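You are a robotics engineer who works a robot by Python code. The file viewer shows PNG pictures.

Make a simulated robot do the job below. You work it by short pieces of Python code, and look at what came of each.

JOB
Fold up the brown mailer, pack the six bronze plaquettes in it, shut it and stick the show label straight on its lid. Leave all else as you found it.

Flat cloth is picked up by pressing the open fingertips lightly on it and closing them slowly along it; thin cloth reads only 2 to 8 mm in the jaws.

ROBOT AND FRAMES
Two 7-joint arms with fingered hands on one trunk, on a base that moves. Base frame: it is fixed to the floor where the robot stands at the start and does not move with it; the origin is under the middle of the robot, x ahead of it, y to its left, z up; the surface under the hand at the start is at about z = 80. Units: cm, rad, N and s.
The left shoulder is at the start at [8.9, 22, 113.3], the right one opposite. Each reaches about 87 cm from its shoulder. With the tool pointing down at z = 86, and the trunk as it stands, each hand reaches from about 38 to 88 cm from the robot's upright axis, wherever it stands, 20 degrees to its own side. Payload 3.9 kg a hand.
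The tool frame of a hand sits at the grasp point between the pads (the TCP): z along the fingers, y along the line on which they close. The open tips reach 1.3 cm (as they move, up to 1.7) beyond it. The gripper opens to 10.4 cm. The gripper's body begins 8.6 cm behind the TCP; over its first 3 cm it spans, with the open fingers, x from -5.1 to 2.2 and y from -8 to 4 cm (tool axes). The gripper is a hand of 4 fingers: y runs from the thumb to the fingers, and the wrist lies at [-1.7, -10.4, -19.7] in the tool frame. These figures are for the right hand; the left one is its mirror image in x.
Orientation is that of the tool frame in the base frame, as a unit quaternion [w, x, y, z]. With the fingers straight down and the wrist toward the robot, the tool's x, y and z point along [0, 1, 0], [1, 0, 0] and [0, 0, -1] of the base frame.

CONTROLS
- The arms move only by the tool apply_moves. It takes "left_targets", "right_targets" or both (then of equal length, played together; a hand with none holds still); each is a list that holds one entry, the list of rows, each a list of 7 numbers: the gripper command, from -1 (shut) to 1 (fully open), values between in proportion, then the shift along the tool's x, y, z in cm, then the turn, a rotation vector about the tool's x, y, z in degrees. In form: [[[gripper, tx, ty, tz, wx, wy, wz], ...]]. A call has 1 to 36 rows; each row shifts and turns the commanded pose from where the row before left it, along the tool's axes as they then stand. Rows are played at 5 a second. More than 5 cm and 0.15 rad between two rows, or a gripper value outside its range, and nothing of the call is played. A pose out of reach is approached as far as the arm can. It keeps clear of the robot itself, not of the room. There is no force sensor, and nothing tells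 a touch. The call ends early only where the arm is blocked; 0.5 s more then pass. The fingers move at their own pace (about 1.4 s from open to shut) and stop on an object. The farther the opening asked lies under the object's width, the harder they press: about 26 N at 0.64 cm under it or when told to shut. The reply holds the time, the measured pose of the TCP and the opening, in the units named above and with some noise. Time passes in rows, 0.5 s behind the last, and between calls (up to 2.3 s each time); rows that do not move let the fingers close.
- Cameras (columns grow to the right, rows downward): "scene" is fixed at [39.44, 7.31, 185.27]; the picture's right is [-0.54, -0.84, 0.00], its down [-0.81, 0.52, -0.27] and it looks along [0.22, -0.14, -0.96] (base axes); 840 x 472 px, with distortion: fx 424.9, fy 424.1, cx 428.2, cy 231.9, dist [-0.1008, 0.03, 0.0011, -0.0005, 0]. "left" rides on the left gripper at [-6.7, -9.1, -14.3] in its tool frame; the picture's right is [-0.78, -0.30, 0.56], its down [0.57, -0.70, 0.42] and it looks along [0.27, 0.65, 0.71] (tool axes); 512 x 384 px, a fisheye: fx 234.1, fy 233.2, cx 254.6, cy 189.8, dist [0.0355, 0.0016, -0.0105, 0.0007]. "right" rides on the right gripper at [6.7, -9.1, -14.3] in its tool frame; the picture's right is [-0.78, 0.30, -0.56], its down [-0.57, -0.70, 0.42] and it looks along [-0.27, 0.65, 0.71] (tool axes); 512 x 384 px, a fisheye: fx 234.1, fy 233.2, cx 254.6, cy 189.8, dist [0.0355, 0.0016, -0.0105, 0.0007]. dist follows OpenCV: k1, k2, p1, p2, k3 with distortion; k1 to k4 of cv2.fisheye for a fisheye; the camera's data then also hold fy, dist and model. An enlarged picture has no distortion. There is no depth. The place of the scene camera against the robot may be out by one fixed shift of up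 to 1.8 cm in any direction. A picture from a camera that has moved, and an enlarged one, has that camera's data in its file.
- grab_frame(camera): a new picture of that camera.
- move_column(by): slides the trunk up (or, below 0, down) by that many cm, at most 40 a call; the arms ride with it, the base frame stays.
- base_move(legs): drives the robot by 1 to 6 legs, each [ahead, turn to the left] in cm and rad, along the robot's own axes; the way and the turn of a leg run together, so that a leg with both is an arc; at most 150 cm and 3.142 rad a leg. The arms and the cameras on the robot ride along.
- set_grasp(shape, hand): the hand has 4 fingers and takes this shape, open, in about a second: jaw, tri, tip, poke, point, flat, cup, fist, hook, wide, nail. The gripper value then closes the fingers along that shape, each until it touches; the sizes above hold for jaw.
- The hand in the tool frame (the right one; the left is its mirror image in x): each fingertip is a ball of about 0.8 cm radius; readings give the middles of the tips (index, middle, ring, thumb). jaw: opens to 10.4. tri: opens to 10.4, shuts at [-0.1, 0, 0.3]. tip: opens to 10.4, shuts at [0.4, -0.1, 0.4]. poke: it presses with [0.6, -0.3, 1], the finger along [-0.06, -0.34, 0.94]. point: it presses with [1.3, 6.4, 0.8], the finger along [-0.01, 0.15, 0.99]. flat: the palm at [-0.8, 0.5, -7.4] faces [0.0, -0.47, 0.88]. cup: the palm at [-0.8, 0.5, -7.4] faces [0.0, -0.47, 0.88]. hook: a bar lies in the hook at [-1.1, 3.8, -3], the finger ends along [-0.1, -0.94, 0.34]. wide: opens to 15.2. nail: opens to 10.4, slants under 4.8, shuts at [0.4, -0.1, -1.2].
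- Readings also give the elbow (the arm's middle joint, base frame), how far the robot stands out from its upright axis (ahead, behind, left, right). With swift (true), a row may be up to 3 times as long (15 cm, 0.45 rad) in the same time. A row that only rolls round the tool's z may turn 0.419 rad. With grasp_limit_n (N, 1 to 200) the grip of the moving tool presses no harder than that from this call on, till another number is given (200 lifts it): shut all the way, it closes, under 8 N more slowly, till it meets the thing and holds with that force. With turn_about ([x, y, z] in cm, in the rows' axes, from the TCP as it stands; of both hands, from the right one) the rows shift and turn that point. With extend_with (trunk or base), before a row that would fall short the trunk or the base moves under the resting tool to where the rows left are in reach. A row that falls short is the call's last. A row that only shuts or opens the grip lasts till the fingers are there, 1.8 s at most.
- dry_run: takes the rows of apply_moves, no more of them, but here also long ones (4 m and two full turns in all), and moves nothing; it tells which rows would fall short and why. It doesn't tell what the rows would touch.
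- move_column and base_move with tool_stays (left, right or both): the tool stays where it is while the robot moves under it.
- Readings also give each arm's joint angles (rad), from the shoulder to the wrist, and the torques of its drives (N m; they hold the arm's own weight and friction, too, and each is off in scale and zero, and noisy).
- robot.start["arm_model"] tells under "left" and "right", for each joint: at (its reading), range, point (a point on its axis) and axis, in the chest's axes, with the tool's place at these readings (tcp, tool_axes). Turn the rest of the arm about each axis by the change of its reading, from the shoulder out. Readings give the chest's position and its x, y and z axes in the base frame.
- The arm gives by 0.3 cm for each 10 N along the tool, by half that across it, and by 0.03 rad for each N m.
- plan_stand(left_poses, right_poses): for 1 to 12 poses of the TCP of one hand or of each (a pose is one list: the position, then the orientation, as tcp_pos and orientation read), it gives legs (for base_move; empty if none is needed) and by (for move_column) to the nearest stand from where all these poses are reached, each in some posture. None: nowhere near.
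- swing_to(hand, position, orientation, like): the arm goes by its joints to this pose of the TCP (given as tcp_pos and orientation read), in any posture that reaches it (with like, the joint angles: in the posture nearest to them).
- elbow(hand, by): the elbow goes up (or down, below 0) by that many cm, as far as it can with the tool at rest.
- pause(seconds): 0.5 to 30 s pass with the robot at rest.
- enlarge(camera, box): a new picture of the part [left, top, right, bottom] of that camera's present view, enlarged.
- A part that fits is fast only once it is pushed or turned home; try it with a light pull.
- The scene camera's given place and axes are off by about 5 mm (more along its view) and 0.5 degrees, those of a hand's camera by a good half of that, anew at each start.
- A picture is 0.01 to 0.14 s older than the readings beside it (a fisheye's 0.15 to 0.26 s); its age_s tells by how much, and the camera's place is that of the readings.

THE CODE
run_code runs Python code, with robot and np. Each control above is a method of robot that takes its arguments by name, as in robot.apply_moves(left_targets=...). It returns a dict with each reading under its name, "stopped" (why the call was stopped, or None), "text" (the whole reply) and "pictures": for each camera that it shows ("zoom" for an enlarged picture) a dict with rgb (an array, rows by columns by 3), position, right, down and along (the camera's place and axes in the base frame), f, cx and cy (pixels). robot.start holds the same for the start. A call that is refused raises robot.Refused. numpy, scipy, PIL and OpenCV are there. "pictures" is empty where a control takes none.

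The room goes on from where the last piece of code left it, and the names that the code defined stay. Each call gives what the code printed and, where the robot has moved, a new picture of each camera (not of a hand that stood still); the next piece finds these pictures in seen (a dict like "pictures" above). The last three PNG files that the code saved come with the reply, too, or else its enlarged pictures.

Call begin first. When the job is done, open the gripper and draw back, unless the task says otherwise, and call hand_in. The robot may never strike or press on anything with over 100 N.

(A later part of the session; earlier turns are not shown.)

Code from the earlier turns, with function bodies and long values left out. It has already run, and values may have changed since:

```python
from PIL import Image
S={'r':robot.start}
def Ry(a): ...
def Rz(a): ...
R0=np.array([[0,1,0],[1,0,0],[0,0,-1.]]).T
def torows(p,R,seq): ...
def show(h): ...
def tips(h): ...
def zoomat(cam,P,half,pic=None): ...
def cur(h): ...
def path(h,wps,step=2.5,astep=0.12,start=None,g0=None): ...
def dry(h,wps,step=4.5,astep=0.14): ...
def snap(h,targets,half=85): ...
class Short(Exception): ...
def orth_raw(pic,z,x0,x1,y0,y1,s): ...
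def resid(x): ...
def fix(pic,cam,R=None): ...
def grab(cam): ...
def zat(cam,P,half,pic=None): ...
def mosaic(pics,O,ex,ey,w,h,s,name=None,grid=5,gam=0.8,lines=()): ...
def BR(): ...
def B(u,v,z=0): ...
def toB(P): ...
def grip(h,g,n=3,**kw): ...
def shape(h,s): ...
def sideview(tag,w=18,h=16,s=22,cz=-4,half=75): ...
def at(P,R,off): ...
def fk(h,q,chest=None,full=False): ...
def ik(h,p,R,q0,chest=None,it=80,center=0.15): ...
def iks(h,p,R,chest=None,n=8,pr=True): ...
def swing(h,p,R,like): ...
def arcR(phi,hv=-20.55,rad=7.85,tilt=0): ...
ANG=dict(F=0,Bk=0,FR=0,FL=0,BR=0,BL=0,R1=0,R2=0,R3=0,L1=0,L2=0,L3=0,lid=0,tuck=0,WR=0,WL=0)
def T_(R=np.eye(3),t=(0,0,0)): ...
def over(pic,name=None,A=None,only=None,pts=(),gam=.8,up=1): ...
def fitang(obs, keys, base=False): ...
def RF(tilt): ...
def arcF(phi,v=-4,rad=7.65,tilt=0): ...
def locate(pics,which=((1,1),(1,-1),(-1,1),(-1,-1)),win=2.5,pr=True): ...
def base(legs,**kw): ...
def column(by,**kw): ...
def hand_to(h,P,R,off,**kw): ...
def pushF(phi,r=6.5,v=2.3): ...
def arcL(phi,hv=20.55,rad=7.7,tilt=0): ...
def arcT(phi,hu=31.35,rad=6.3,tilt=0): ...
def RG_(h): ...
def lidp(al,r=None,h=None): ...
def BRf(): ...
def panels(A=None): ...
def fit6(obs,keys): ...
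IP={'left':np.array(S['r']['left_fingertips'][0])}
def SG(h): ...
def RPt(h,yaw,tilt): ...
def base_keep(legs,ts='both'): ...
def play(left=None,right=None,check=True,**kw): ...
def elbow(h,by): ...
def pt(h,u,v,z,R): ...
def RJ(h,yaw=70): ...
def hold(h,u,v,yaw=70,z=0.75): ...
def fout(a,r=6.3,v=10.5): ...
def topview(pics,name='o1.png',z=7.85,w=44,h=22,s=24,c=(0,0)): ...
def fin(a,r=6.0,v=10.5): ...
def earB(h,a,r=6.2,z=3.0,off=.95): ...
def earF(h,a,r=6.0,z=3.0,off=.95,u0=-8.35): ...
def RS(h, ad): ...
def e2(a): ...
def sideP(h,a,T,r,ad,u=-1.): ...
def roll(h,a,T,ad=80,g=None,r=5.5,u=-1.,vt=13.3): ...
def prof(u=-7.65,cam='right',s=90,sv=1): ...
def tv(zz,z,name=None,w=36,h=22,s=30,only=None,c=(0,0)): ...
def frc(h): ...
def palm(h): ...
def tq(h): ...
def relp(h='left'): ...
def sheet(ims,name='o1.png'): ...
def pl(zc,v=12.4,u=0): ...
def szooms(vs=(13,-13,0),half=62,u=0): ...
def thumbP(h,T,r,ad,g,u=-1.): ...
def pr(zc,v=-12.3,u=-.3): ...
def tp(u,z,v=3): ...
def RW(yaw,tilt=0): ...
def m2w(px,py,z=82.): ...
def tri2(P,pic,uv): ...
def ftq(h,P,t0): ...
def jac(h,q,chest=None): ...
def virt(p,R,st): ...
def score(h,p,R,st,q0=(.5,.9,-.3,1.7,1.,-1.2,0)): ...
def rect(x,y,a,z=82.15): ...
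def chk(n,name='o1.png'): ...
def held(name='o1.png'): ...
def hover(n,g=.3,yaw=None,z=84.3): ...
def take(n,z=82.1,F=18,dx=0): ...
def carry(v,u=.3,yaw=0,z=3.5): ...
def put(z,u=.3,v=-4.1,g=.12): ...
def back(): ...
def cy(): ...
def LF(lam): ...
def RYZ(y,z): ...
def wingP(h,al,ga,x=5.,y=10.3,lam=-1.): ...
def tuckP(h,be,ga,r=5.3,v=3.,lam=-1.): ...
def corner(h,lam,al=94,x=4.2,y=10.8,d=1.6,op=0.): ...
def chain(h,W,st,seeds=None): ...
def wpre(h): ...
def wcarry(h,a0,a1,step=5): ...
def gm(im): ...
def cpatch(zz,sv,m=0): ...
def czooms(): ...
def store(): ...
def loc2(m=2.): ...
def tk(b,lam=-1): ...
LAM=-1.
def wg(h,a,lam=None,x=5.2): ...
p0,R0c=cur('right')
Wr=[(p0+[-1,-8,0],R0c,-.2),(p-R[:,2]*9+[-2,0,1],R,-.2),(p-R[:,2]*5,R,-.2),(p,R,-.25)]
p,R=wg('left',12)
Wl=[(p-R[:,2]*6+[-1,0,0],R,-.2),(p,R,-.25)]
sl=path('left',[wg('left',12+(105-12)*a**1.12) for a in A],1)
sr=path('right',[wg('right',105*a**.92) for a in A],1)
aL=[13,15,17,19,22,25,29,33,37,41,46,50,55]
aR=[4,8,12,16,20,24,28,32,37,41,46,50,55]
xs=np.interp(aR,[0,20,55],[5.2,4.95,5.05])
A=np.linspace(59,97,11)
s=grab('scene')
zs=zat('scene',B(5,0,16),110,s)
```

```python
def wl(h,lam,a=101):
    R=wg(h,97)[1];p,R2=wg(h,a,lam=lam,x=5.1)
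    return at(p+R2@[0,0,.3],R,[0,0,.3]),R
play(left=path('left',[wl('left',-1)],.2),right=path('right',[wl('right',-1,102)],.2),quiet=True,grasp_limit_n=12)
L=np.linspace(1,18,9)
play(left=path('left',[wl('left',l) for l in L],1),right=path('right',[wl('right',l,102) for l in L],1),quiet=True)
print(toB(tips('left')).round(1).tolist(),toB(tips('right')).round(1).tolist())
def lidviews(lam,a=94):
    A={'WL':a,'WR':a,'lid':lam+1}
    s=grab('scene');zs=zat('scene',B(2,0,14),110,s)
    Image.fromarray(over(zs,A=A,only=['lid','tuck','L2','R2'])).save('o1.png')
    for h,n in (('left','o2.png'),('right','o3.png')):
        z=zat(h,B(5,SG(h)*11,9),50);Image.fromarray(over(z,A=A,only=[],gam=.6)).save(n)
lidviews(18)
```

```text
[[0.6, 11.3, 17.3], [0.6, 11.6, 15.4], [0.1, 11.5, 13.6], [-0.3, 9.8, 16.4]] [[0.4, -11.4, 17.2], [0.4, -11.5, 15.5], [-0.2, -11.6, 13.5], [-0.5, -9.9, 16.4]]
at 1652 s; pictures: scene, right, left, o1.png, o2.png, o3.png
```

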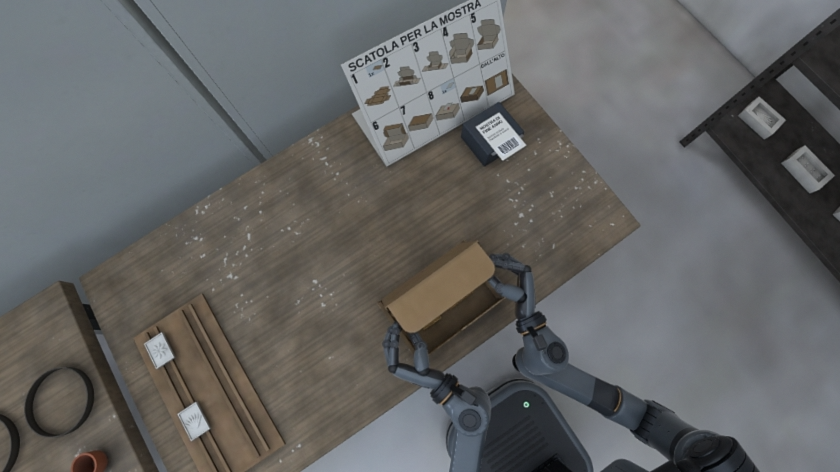

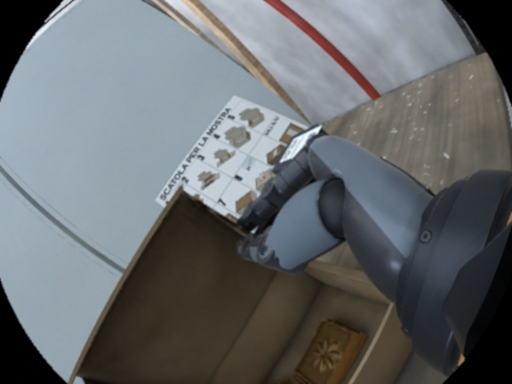

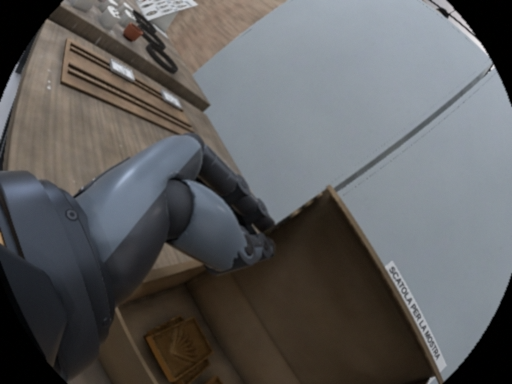

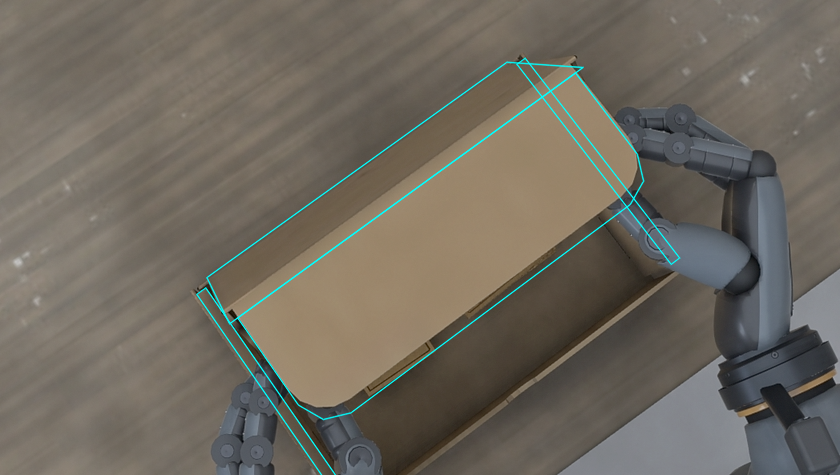

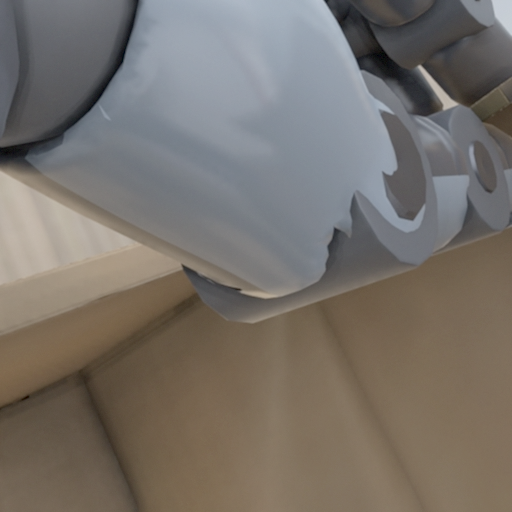

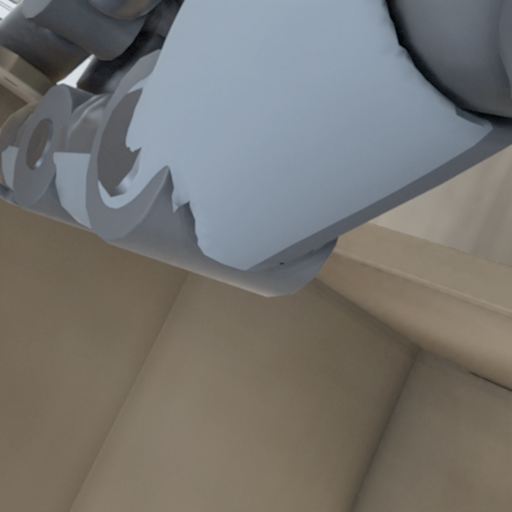

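```python
L=np.linspace(20,37,9)
play(left=path('left',[wl('left',l,100) for l in L],1),right=path('right',[wl('right',l,101) for l in L],1),quiet=True)
play(left=path('left',[wl('left',37,92)],.2),right=path('right',[wl('right',37,92)],.2),quiet=True)
print(toB(tips('left')).round(1).tolist(),toB(tips('right')).round(1).tolist())
lidviews(35,90)
```

```text
[[-1.8, 11.6, 14.1], [-1.7, 11.9, 12.3], [-2.3, 11.7, 10.4], [-2.5, 10.4, 13.6]] [[-2.1, -11.8, 14.1], [-2.1, -11.9, 12.2], [-2.6, -12.1, 10.3], [-2.9, -10.4, 13.5]]
at 1655 s; pictures: scene, right, left, o1.png, o2.png, o3.png
```

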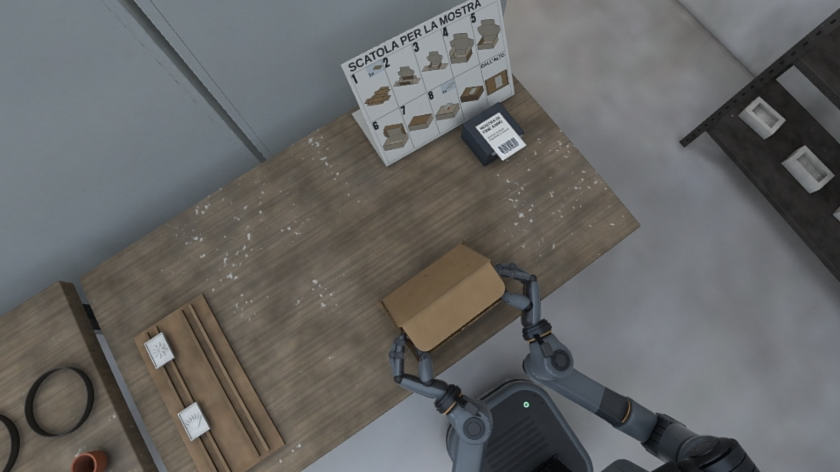

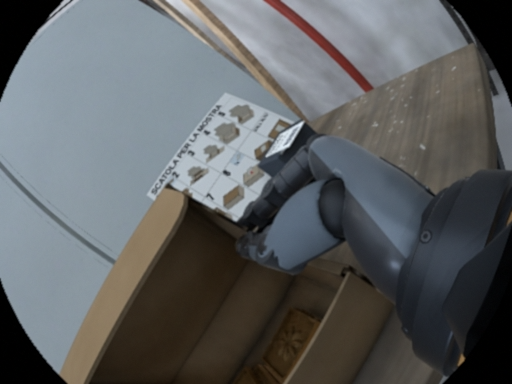

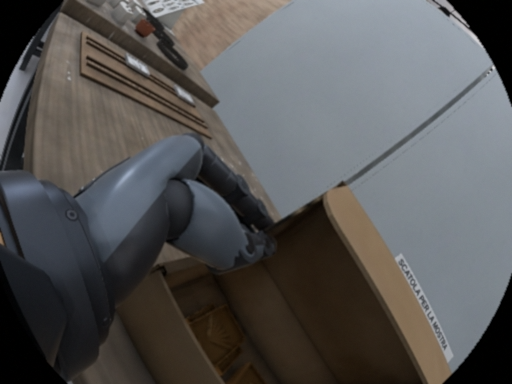

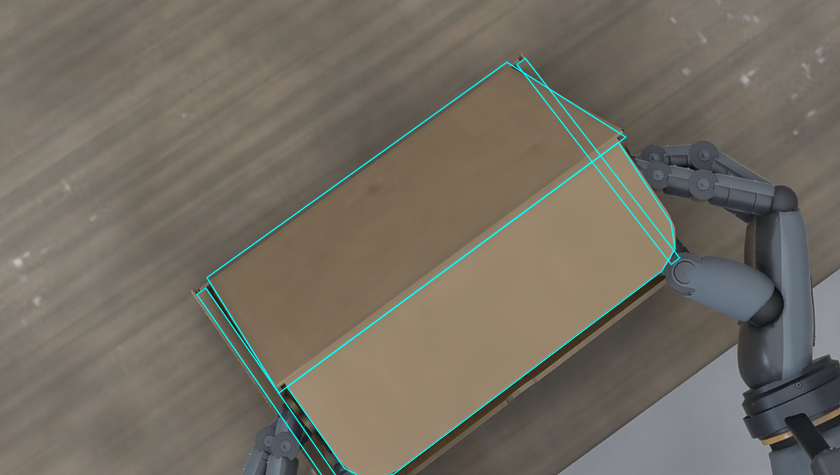

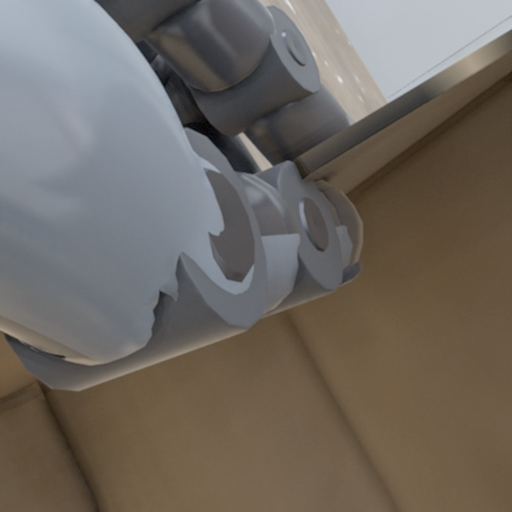

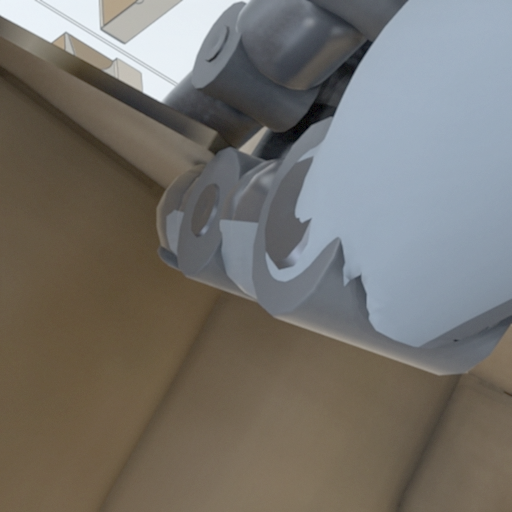

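```python
play(left=path('left',[(None,None,-.45,5)]),right=path('right',[(None,None,-.45,5)]),quiet=True)
W={}
for h in ('left','right'):
    p,R=cur(h);s_=SG(h)
    W[h]=path(h,[(p+BR()@[-4.5,0,0],R,-.45,5),(p+BR()@[-6,s_*5,.5],R,-.45,4),(p+BR()@[-5,s_*13,1.5],BR()@Rz(-s_*15)@BR().T@R,-.45,6)],2)
play(**W,quiet=True)
loc2()
ANG.update(WL=88,WR=88,lid=29)
s=grab('scene');zs=zat('scene',B(0,0,14),110,s)
Image.fromarray(over(zs,only=['lid','tuck','L2','R2'])).save('o1.png')
for h,n in (('left','o2.png'),('right','o3.png')):
    z=zat(h,B(1,SG(h)*8,12),90);Image.fromarray(over(z,only=['lid','tuck','WL','WR'],gam=.7)).save(n)
show('left');show('right')
```

```text
moved [0. 0.] -0.0 len 23.2 [0.99, 0.95]
[0.99, 0.95] {'O': array([46.46, -1.71, 80.  ]), 'th': np.float64(3.506439494868723), 'rx': 0, 'ry': 0, 'dz': 0}
left t 1661.9 pos [37.75 22.   94.69] x [-0.02  0.01 -1.  ] y [ 0.61  0.8  -0.01] z [ 0.8  -0.61 -0.02] w 2.9 q [-0.511, 0.513, -0.236, 2.267, -1.033, -0.351, 2.946] elb [-16.79, 35.1, 88.48]
right t 1661.9 pos [ 40.6  -26.37  94.63] x [0.02 0.01 1.  ] y [ 0.7  -0.72 -0.01] z [ 0.72  0.7  -0.02] w 2.68 q [-0.445, 0.559, -0.101, 2.185, -0.56, -0.154, 2.604] elb [-14.87, -37.0, 88.67]
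at 1662 s; pictures: scene, right, left, o1.png, o2.png, o3.png
```

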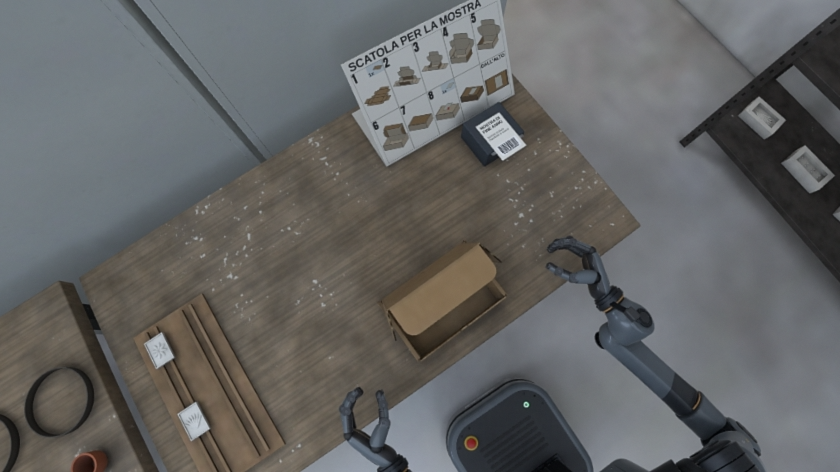

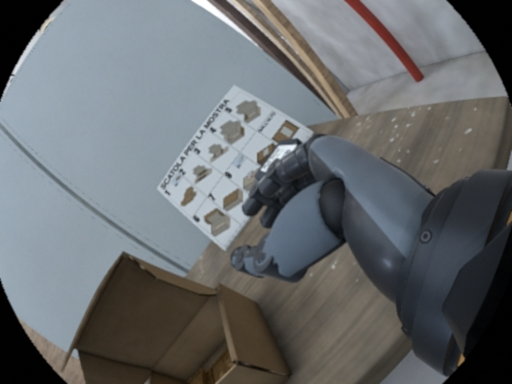

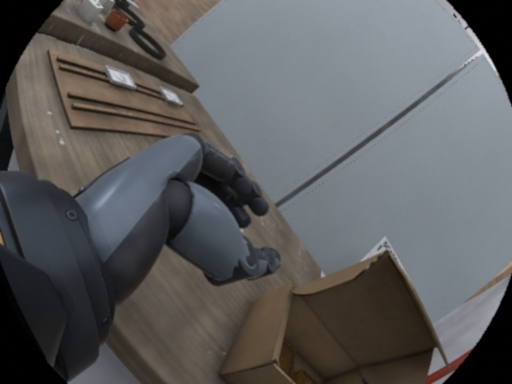

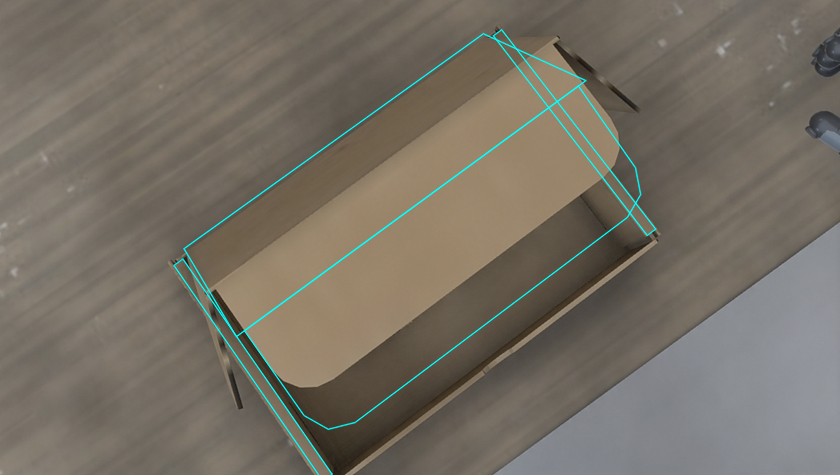

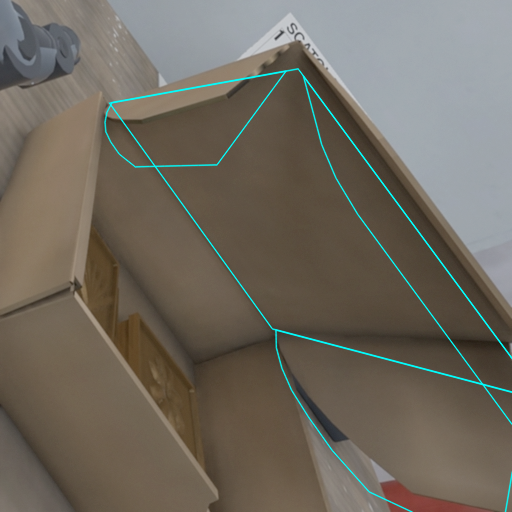

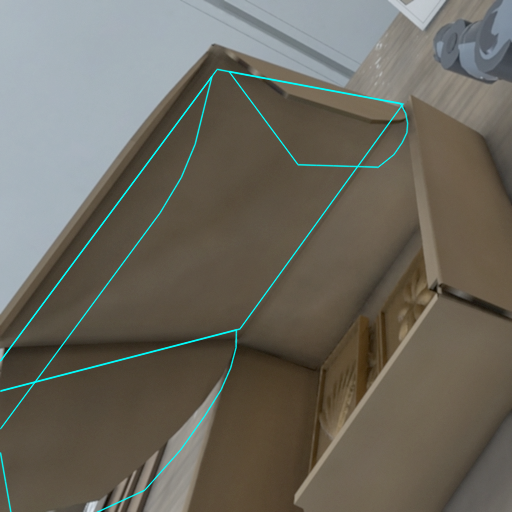

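```python
ANG.update(WL=72,WR=72,lid=18.5)
for h,n in (('left','o2.png'),('right','o3.png')):
    z=zat(h,B(1,SG(h)*8,12),90);Image.fromarray(over(z,only=['lid','tuck','WL','WR'],gam=.7)).save(n)
def cn(h,lam,al,op=0): return corner(h,lam,al,x=4.2,y=11.3,d=1.7,op=op)
W={}
for h in ('left','right'):
    p,R,g=cn(h,17.5,72,1.0);print(g,toB(p))
    W[h]=[(p-R[:,2]*9+[-2,0,0],R,g),(p-R[:,2]*5,R,g),(p,R,g)]
    dry(h,[w[:2] for w in W[h]]+[cn(h,l,96)[:2] for l in (17.5,35,50,62)])
```

```text
0.023854920648061793 [ 4.18 12.19 18.51]
left every row is in reach
left fingertips at the last pose, as now bent (base frame): [[43.5, 7.9, 94.0], [45.2, 8.0, 93.0], [47.1, 8.4, 92.2], [42.2, 9.5, 89.9]]
0.02385492064806333 [  4.18 -12.19  18.51]
right right hand would fall short: row 11, 12 (row 11: the arm is stretched; short by 1.0 cm and 0.087 rad; another posture of the arm reaches the last pose; with extend_with the robot looks for a place from which the rows are in reach)
right fingertips at the last pose, as now bent (base frame): [[44.5, -11.5, 93.9], [46.3, -11.4, 93.0], [48.2, -11.7, 92.2], [43.5, -13.3, 89.9]]
at 1662 s; pictures: scene, o2.png, o3.png
```

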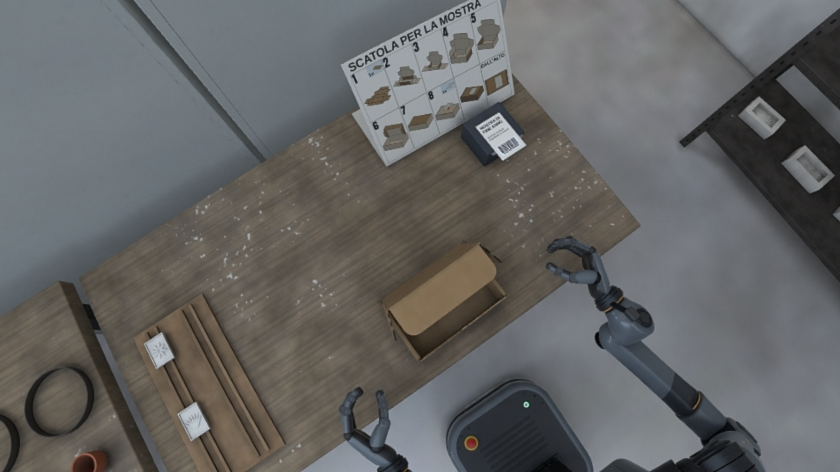

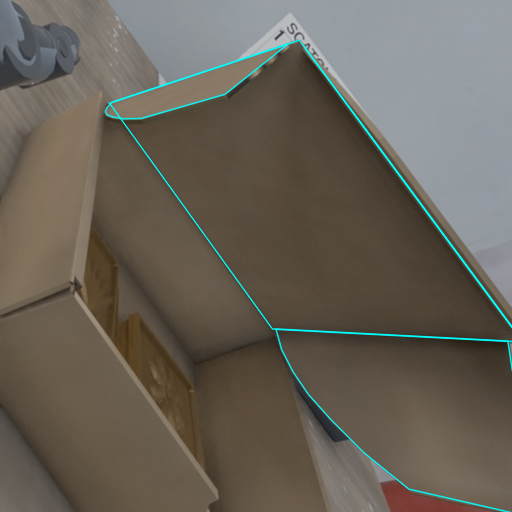

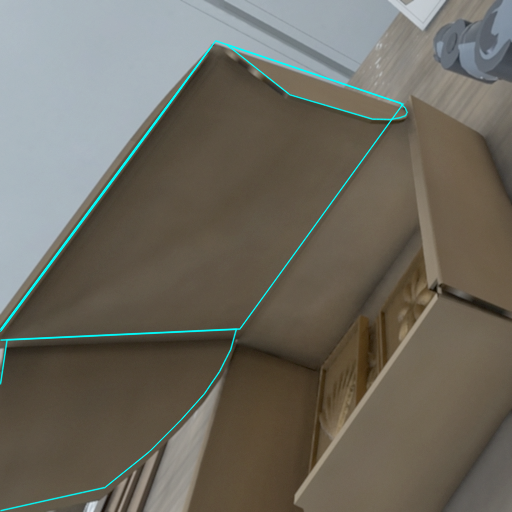

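```python
base([[6,0]])
W={}
for h in ('left','right'):
    p,R,g=cn(h,17.5,72,1.0)
    W[h]=path(h,[(p-R[:,2]*9+[-3,0,0],R,g,14),(p-R[:,2]*5,R,g,4),(p,R,g,5)],2.5,.12)
play(**W,quiet=True)
show('left');show('right');print(toB(tips('left')).round(1).tolist(),toB(tips('right')).round(1).tolist())
s=grab('scene');zs=zat('scene',B(3,0,14),120,s)
Image.fromarray(over(zs,only=['lid','tuck','L2','R2','WL','WR'])).save('o1.png')
```

```text
base [-5.35, 0.13, -0.003] None []
left t 1668.4 pos [50.06 10.7  98.32] x [ 0.3   0.01 -0.95] y [ 0.75 -0.62  0.23] z [-0.58 -0.79 -0.2 ] w 5.26 q [0.695, 0.887, -0.77, 1.222, -0.403, 1.253, 2.669] elb [20.49, 41.15, 99.18]
right t 1668.4 pos [ 51.44 -13.64  98.57] x [-0.3  -0.02  0.95] y [0.68 0.7  0.22] z [-0.68  0.71 -0.2 ] w 5.17 q [0.841, 0.812, -0.846, 0.935, -0.386, 1.517, 2.634] elb [23.83, -38.77, 100.47]
[[6.3, 9.6, 20.0], [6.8, 9.7, 17.9], [7.7, 9.9, 16.0], [1.7, 14.3, 17.4]] [[6.1, -9.7, 20.1], [6.8, -9.7, 18.2], [7.8, -9.9, 16.3], [1.6, -14.3, 17.7]]
at 1668 s; pictures: scene, right, left, o1.png
```

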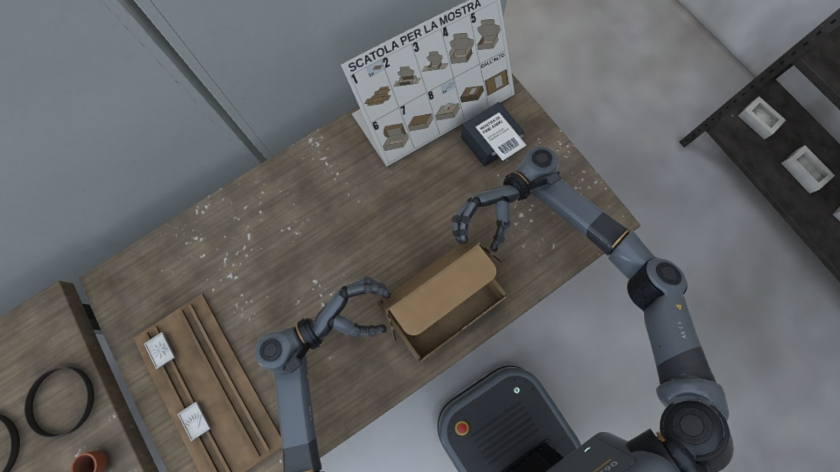

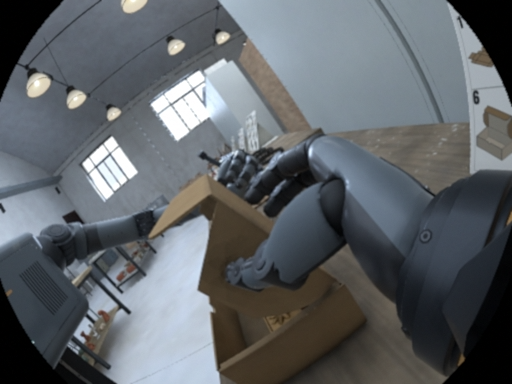

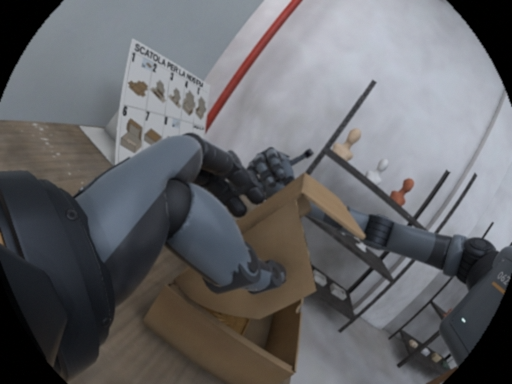

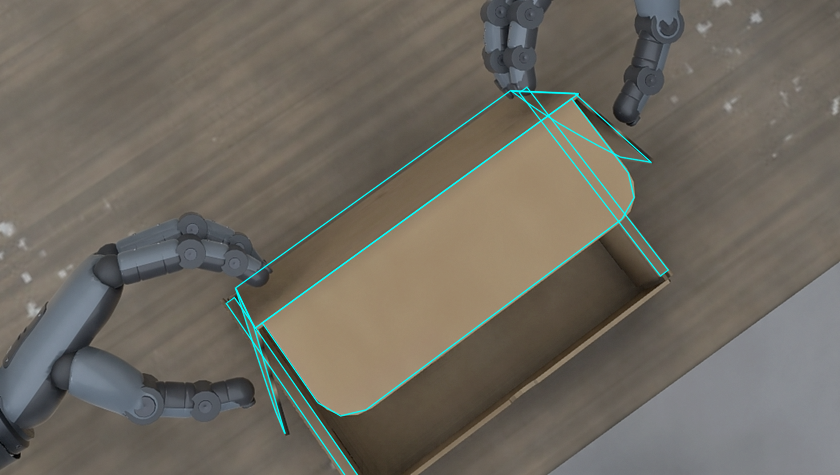

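```python
def both(seq,**kw): return play(left=path('left',[cn('left',*a) for a in seq],1),right=path('right',[cn('right',*a) for a in seq],1),quiet=True,**kw)
both([(17.5,72,.6),(17.5,76,.3),(17,82,.2),(17,88,.15),(16.5,94,.1),(16.5,100,.05),(16.5,100,0),(16.5,100,0)],grasp_limit_n=25)
print(toB(tips('left')).round(1).tolist(),toB(tips('right')).round(1).tolist())
both([(l,100,0) for l in np.linspace(19,41,10)])
print(toB(tips('left')).round(1).tolist(),toB(tips('right')).round(1).tolist())
A={'WL':95,'WR':95,'lid':40}
s=grab('scene');zs=zat('scene',B(0,0,12),110,s)
Image.fromarray(over(zs,A=A,only=['lid','tuck','L2','R2'])).save('o1.png')
for h,n in (('left','o2.png'),('right','o3.png')):
    z=zat(h,B(1,SG(h)*11,9),70);Image.fromarray(over(z,A=A,only=[],gam=.7)).save(n)
```

```text
[[5.5, 9.5, 19.5], [6.1, 9.5, 17.6], [6.8, 10.0, 15.6], [0.8, 11.4, 17.2]] [[5.6, -9.7, 19.8], [6.3, -9.6, 17.9], [7.0, -10.0, 15.9], [1.0, -11.5, 17.5]]
[[0.7, 9.6, 17.3], [2.0, 9.6, 15.8], [3.5, 10.1, 14.3], [-2.5, 11.4, 13.3]] [[0.7, -9.8, 17.5], [2.1, -9.6, 16.1], [3.6, -10.1, 14.6], [-2.5, -11.5, 13.6]]
at 1673 s; pictures: scene, right, left, o1.png, o2.png, o3.png
```

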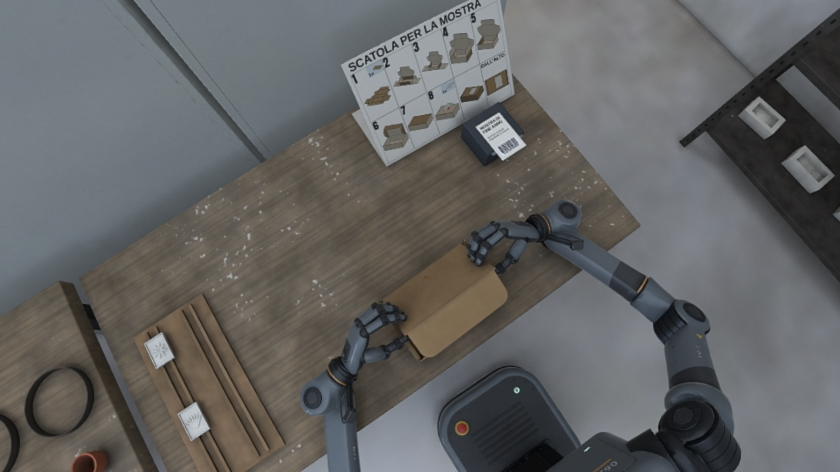

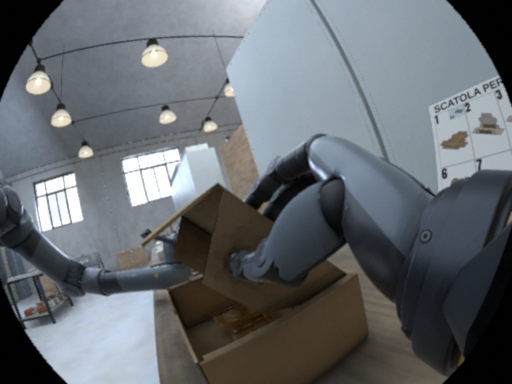

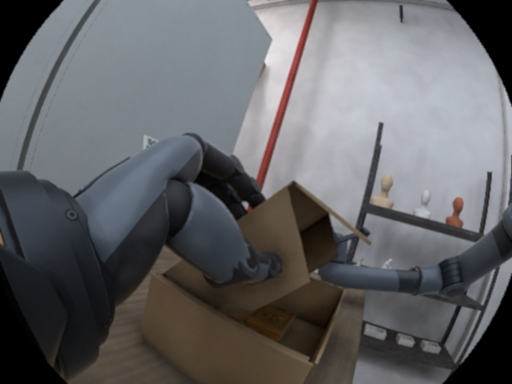

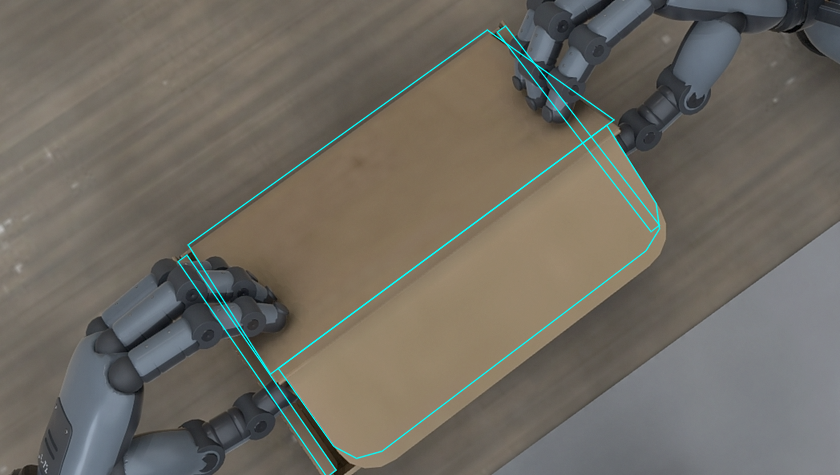

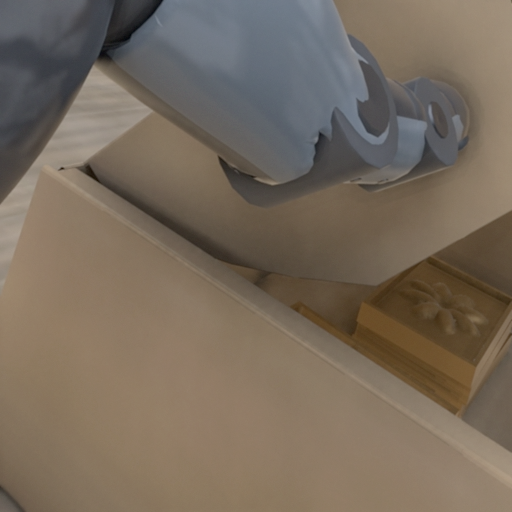

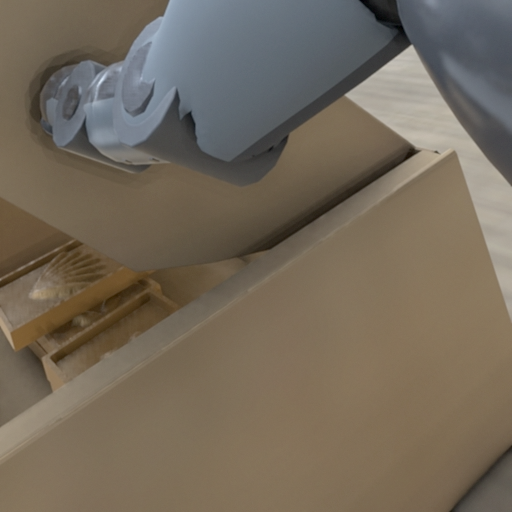

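```python
both([(l,a,0) for l,a in zip(np.linspace(43,59,8),np.linspace(99,96,8))])
print(toB(tips('left')).round(1).tolist(),toB(tips('right')).round(1).tolist())
both([(59,90,0),(59,84,0),(59,80,0),(59,80,0)])
both([(l,80,.3) for l in np.linspace(57,42,8)])
print(toB(tips('left')).round(1).tolist(),toB(tips('right')).round(1).tolist())
A={'WL':88,'WR':88,'lid':50}
s=grab('scene');zs=zat('scene',B(0,0,12),110,s)
Image.fromarray(over(zs,A=A,only=['lid','tuck','L2','R2'])).save('o1.png')
for h,n in (('left','o2.png'),('right','o3.png')):
    z=zat(h,B(-1,SG(h)*11,11),100);Image.fromarray(over(z,A=A,only=['tuck','WL' if h=='left' else 'WR'],gam=.7)).save(n)
```

```text
[[-2.0, 9.7, 14.7], [-0.3, 9.7, 13.8], [1.6, 10.1, 12.7], [-3.8, 11.7, 10.0]] [[-1.9, -9.9, 14.9], [-0.2, -9.7, 13.9], [1.7, -10.1, 13.0], [-3.8, -11.8, 10.2]]
[[0.7, 9.5, 17.5], [2.1, 9.5, 15.9], [3.7, 9.9, 14.6], [-2.3, 13.0, 13.5]] [[0.8, -9.7, 17.8], [2.3, -9.8, 16.2], [3.7, -10.0, 14.9], [-2.2, -13.2, 13.8]]
at 1678 s; pictures: scene, right, left, o1.png, o2.png, o3.png
```

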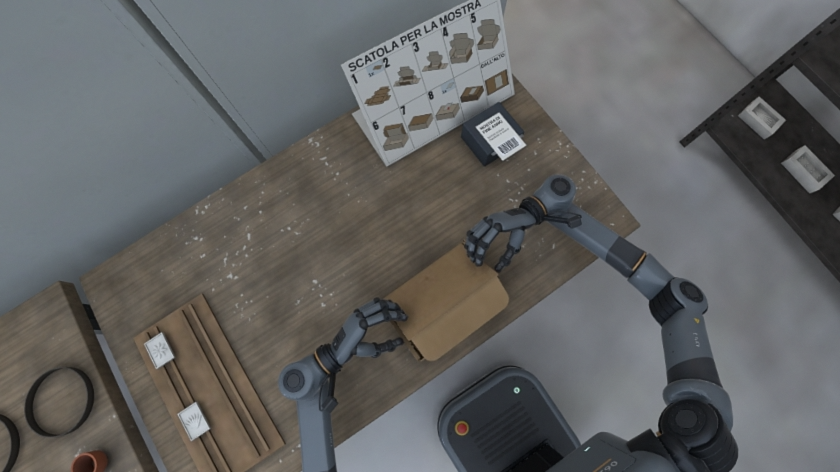

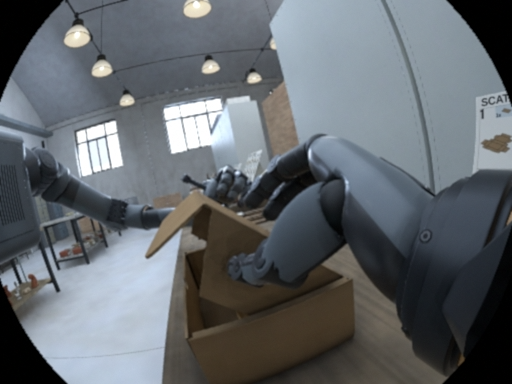

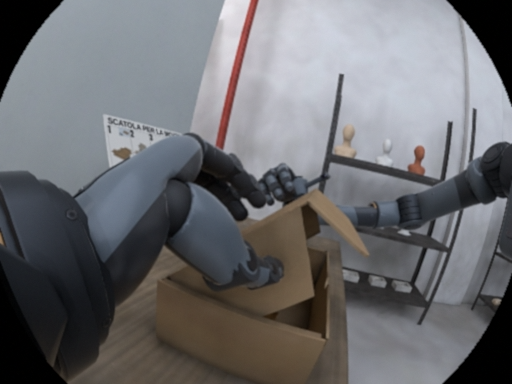

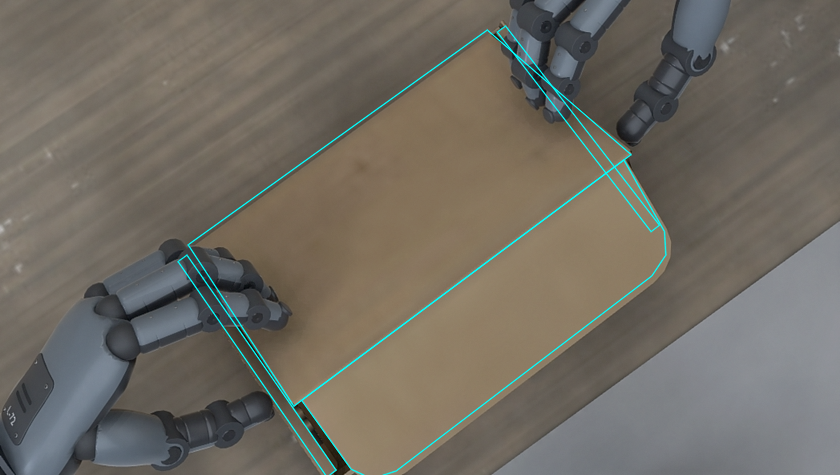

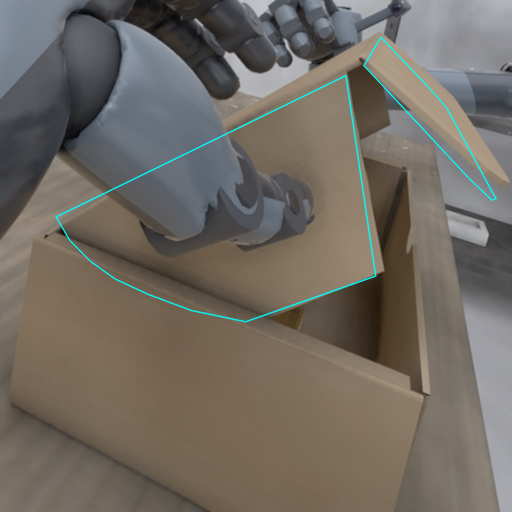

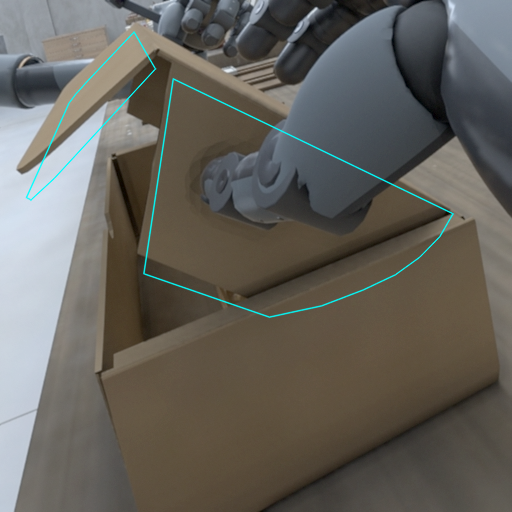

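```python
ANG.update(WL=88,WR=88,lid=49.5,tuck=73)
W={}
for h in ('left','right'):
    p,R=cur(h);s_=SG(h)
    W[h]=path(h,[(p+BR()@[1,s_*3,1.5],R,.1,3),(p+BR()@[0,s_*12,6],R,.1,5)],2.5)
play(**W,quiet=True)
base([[-3.5,0]])
loc2()
b=S['r']['robot x, y, heading'];st_=(b[0],b[1],0)
def front(h,lam,be,r=3.9,d=4.5,v=0.,op=0.,opf=0.):
    H,ey,en,ev=LF(lam);a=np.radians(be);C=H+15.55*ey+v*ev
    T=C+r*(np.cos(a)*ey+np.sin(a)*en)+(.72+op)*(np.sin(a)*ey-np.cos(a)*en)
    F=C-d*ey-(.95+opf)*en
    L=np.linalg.norm(F-T);yy=(F-T)/L;zz=np.cross(yy,ev);zz*=-np.sign(zz[2])
    R=RYZ(yy,zz);return at((T+F)/2,R,[0,0,.35]),R,(L-6.9)/5.2
for a in ((48.5,73,3.9,3.5,0,1,1),(48.5,110,3.9,4.5),(69,110,3.9,4.5)):
    p,R,g=front('right',*a);print(toB(p),R[:,1],g)
chain('right',[front('right',*a)[:2] for a in ((48.5,73,3.9,3.5,0,4,4),(48.5,73,3.9,3.5,0,1,1),(48.5,110,3.9,4.5),(69,110,3.9,4.5))],st_)
Rl=RPt('left',80,-5)
chain('left',[pt('left',9.2,1,z,Rl) for z in (16,5)],st_)
show('left');show('right')
```

```text
base [-8.89, -0.13, 0.0] None []
moved [-1.03  0.16] -5.26 len 21.83 [0.68, 0.26]
bad match
[-3.65  0.   17.85] [ 1.    0.06 -0.04] 0.23894722601012253
[-2.62  0.   15.74] [0.98 0.06 0.18] -0.1352947495641825
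[-4.68  0.   11.48] [0.86 0.05 0.51] -0.13529474956418286
right margins [0.3  0.27 0.21 0.25] 
   [ 1.44  0.98 -1.17  2.21  1.1  -1.52  1.47] [ 0.46  0.59 -1.02  2.27 -0.4  -1.47  1.2 ] elbow z [116, 118, 112, 90]
left margins [0.67 0.83] 
   [ 1.27  0.77 -0.88  1.42  1.66 -1.33 -0.49] [ 1.12  0.72 -0.96  1.4   1.57 -1.18 -0.56] elbow z [110, 106]
left margins [0.76 0.87] 
   [ 1.42  0.81 -1.22  1.03 -1.14  1.23  2.24] [ 1.31  0.76 -1.36  1.01 -1.08  1.03  2.13] elbow z [114, 110]
left margins [0.86 0.9 ] 
   [ 1.63  0.86 -1.64  1.08 -0.78  1.07  2.14] [ 1.37  0.78 -1.49  1.03 -0.96  0.98  2.1 ] elbow z [119, 111]
left t 1681.9 pos [ 41.36  21.74 101.24] x [ 0.67  0.04 -0.74] y [ 0.65 -0.53  0.55] z [-0.37 -0.85 -0.38] w 5.63 q [0.347, 1.079, -0.38, 1.438, -0.394, 1.321, 2.332] elb [8.32, 46.32, 99.11]
right t 1681.9 pos [ 44.14 -25.46 101.38] x [-0.66 -0.04  0.75] y [0.58 0.61 0.55] z [-0.48  0.79 -0.38] w 5.61 q [0.607, 1.038, -0.567, 1.098, -0.351, 1.593, 2.29] elb [14.06, -44.98, 101.0]
at 1682 s; pictures: scene, right, left, 2338_zoom.png, 2339_zoom.png
```

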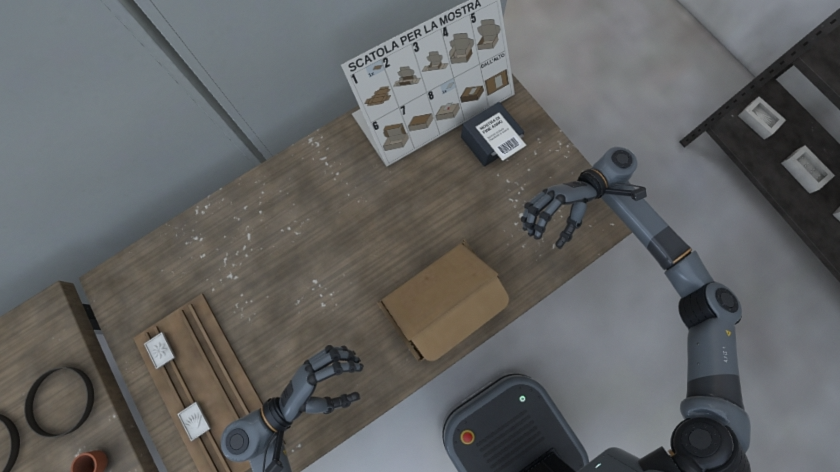

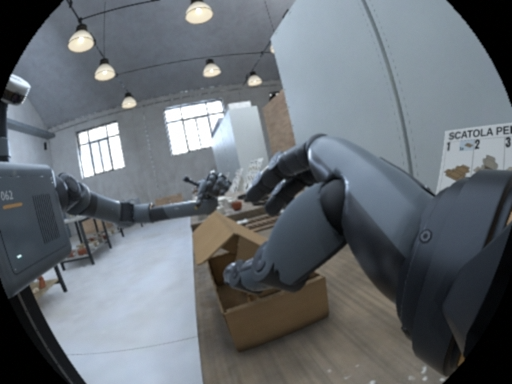

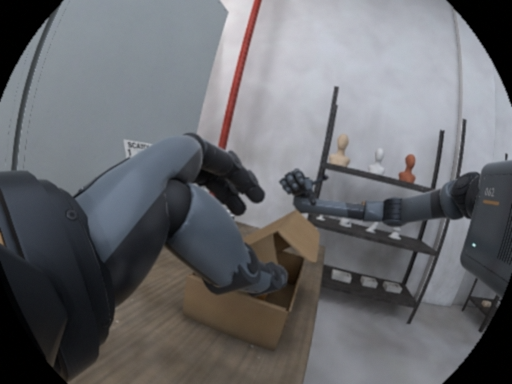

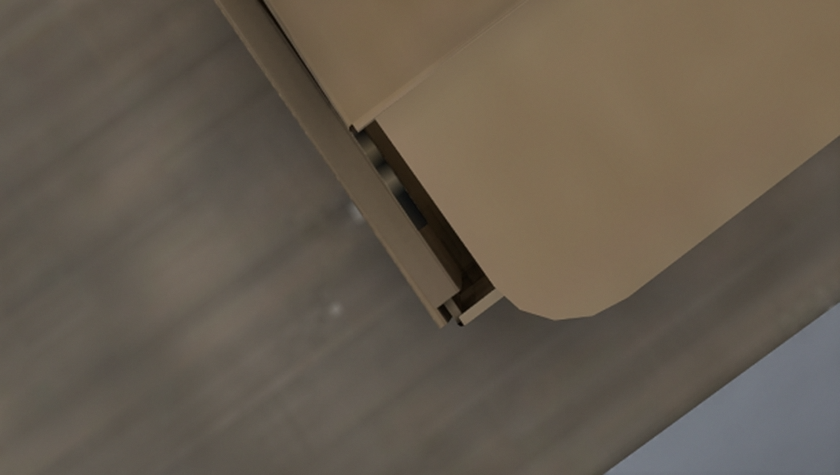

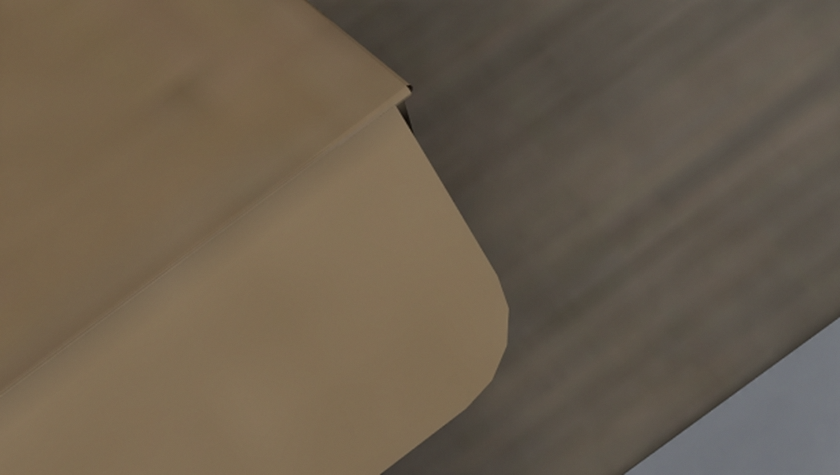

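```python
shape('left','point');IP['left']=np.array(S['r']['left_fingertips'][0]);print(IP['left'])
Rl=RPt('left',80,-3)
play(left=path('left',[pt('left',4,20,22,Rl),pt('left',10.8,12,17,Rl),pt('left',10.8,1,13,Rl),pt('left',10.2,1,5,Rl)],2.2,.1),quiet=True);show('left')
p,R,g=front('right',48.5,73,3.9,3.5,0,1,1)
W=[(B(-3,-21,24),BR()@Rz(45)@R0,g),(B(-3.5,-8,23),R,g),(p+[0,0,4],R,g)]
dry('right',[w[:2] for w in W]+[front('right',*a)[:2] for a in ((48.5,73,3.9,3.5,0,1,1),(48.5,110,3.9,4.5),(69,110,3.9,4.5))])
s=grab('scene');zs=zat('scene',B(3,0,10),110,s)
Image.fromarray(over(zs,only=['lid','tuck','L2','R2'],pts=[tips('left')[0]])).save('o1.png')
```

```text
[-1.34  6.38  0.05]
left t 1689.8 pos [56.44  6.29 85.5 ] x [ 0.97  0.23 -0.  ] y [ 0.23 -0.97 -0.05] z [-0.01  0.05 -1.  ] w 0.01 q [1.14, 0.661, -0.977, 0.932, -1.379, 1.173, 2.124] elb [25.82, 32.23, 105.38]
right right hand would fall short: row 12, 13, 14, 15, 16, 17 (row 12: joint 6, 7 at its end (1 is at the shoulder); short by 0.8 cm and 0.052 rad; another posture of the arm reaches the last pose; with extend_with the robot looks for a place from which the rows are in reach)
right fingertips at the last pose, as now bent (base frame): [[45.0, -0.8, 93.0], [45.1, -2.9, 93.0], [45.1, -5.1, 93.3], [38.7, -2.2, 89.4]]
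at 1690 s; pictures: scene, left, o1.png
```

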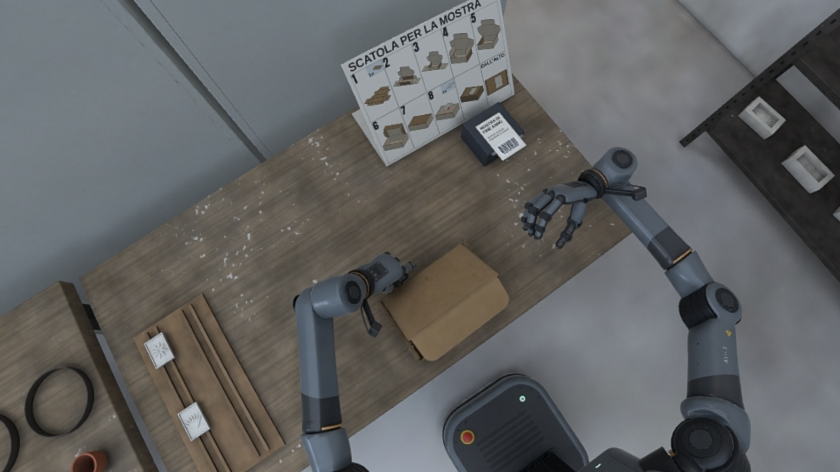

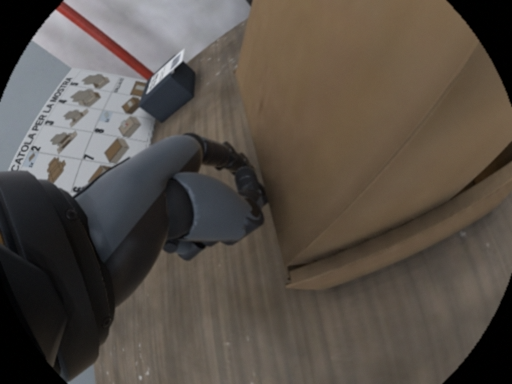

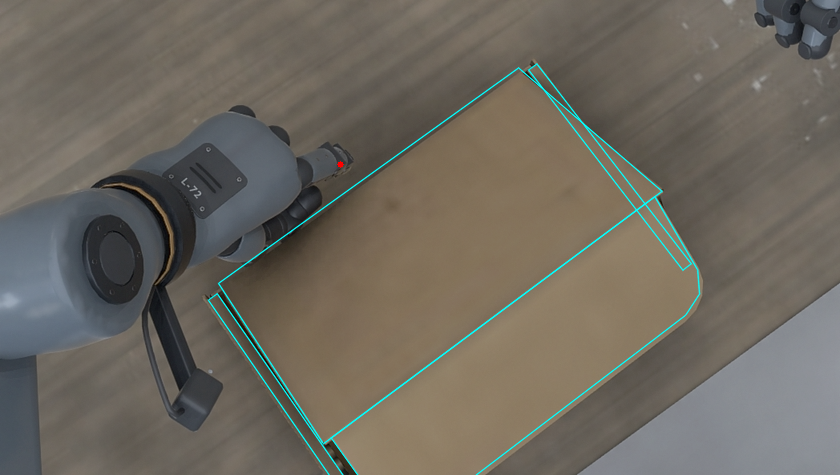

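```python
Rv=RPt('left',88,28)
play(left=path('left',[pt('left',11,1,13,Rl),pt('left',10.5,14,17,Rl),(B(4,26,15),RPt('left',85,12)),(B(-1,24,9),Rv)],2.2,.1),quiet=True)
base([[-3,0]]);b=S['r']['robot x, y, heading'];st_=(b[0],b[1],0)
SEQ=[(48.5,73,3.9,3,0,1,3.0),(48.5,76,3.9,3,0,0,2.),(48.5,86,3.9,3,0,0,.6),(49,94,3.9,3,0,0,0),(53,102,3.9,3),(58,110,3.9,3),(63,111,3.9,3),(69,108,3.9,3)]
for a in SEQ:
    p,R,g=front('right',*a);print(toB(p),round(np.degrees(np.arcsin(R[2,1]))),round(g,2))
p,R,g=front('right',*SEQ[0]);pre=(p+BR()@[1,-19,5],R)
o=chain('right',[pre,(p+[0,0,4],R)]+[front('right',*a)[:2] for a in SEQ[::2]+SEQ[-1:]],st_)
```

```text
base [-12.14, 0.07, 0.003] None []
[-3.24  0.   18.76] 10 0.45
[-3.3   0.   17.86] 13 0.22
[-3.59  0.   17.03] 12 -0.04
[-3.7  -0.   16.49] 14 -0.18
[-4.08  0.   15.45] 23 -0.23
[-4.47  0.   14.22] 32 -0.29
[-4.94 -0.   13.09] 38 -0.3
[-5.5   0.   11.72] 42 -0.27
right margins [0.24 0.29 0.28 0.26 0.24 0.33 0.37] 
   [ 0.8   1.36 -0.56  2.28  0.96 -1.32  1.02] [ 0.16  0.35 -0.86  2.14 -0.77 -1.12  1.04] elbow z [111, 116, 114, 112, 101, 86, 84]
right margins [0.24 0.31 0.29 0.26 0.24 0.33 0.37] 
   [ 0.61  0.69 -0.19  2.21  0.57 -1.77  0.63] [ 0.16  0.35 -0.86  2.14 -0.77 -1.12  1.04] elbow z [95, 110, 113, 111, 101, 86, 84]
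at 1696 s; pictures: scene, right, left
```

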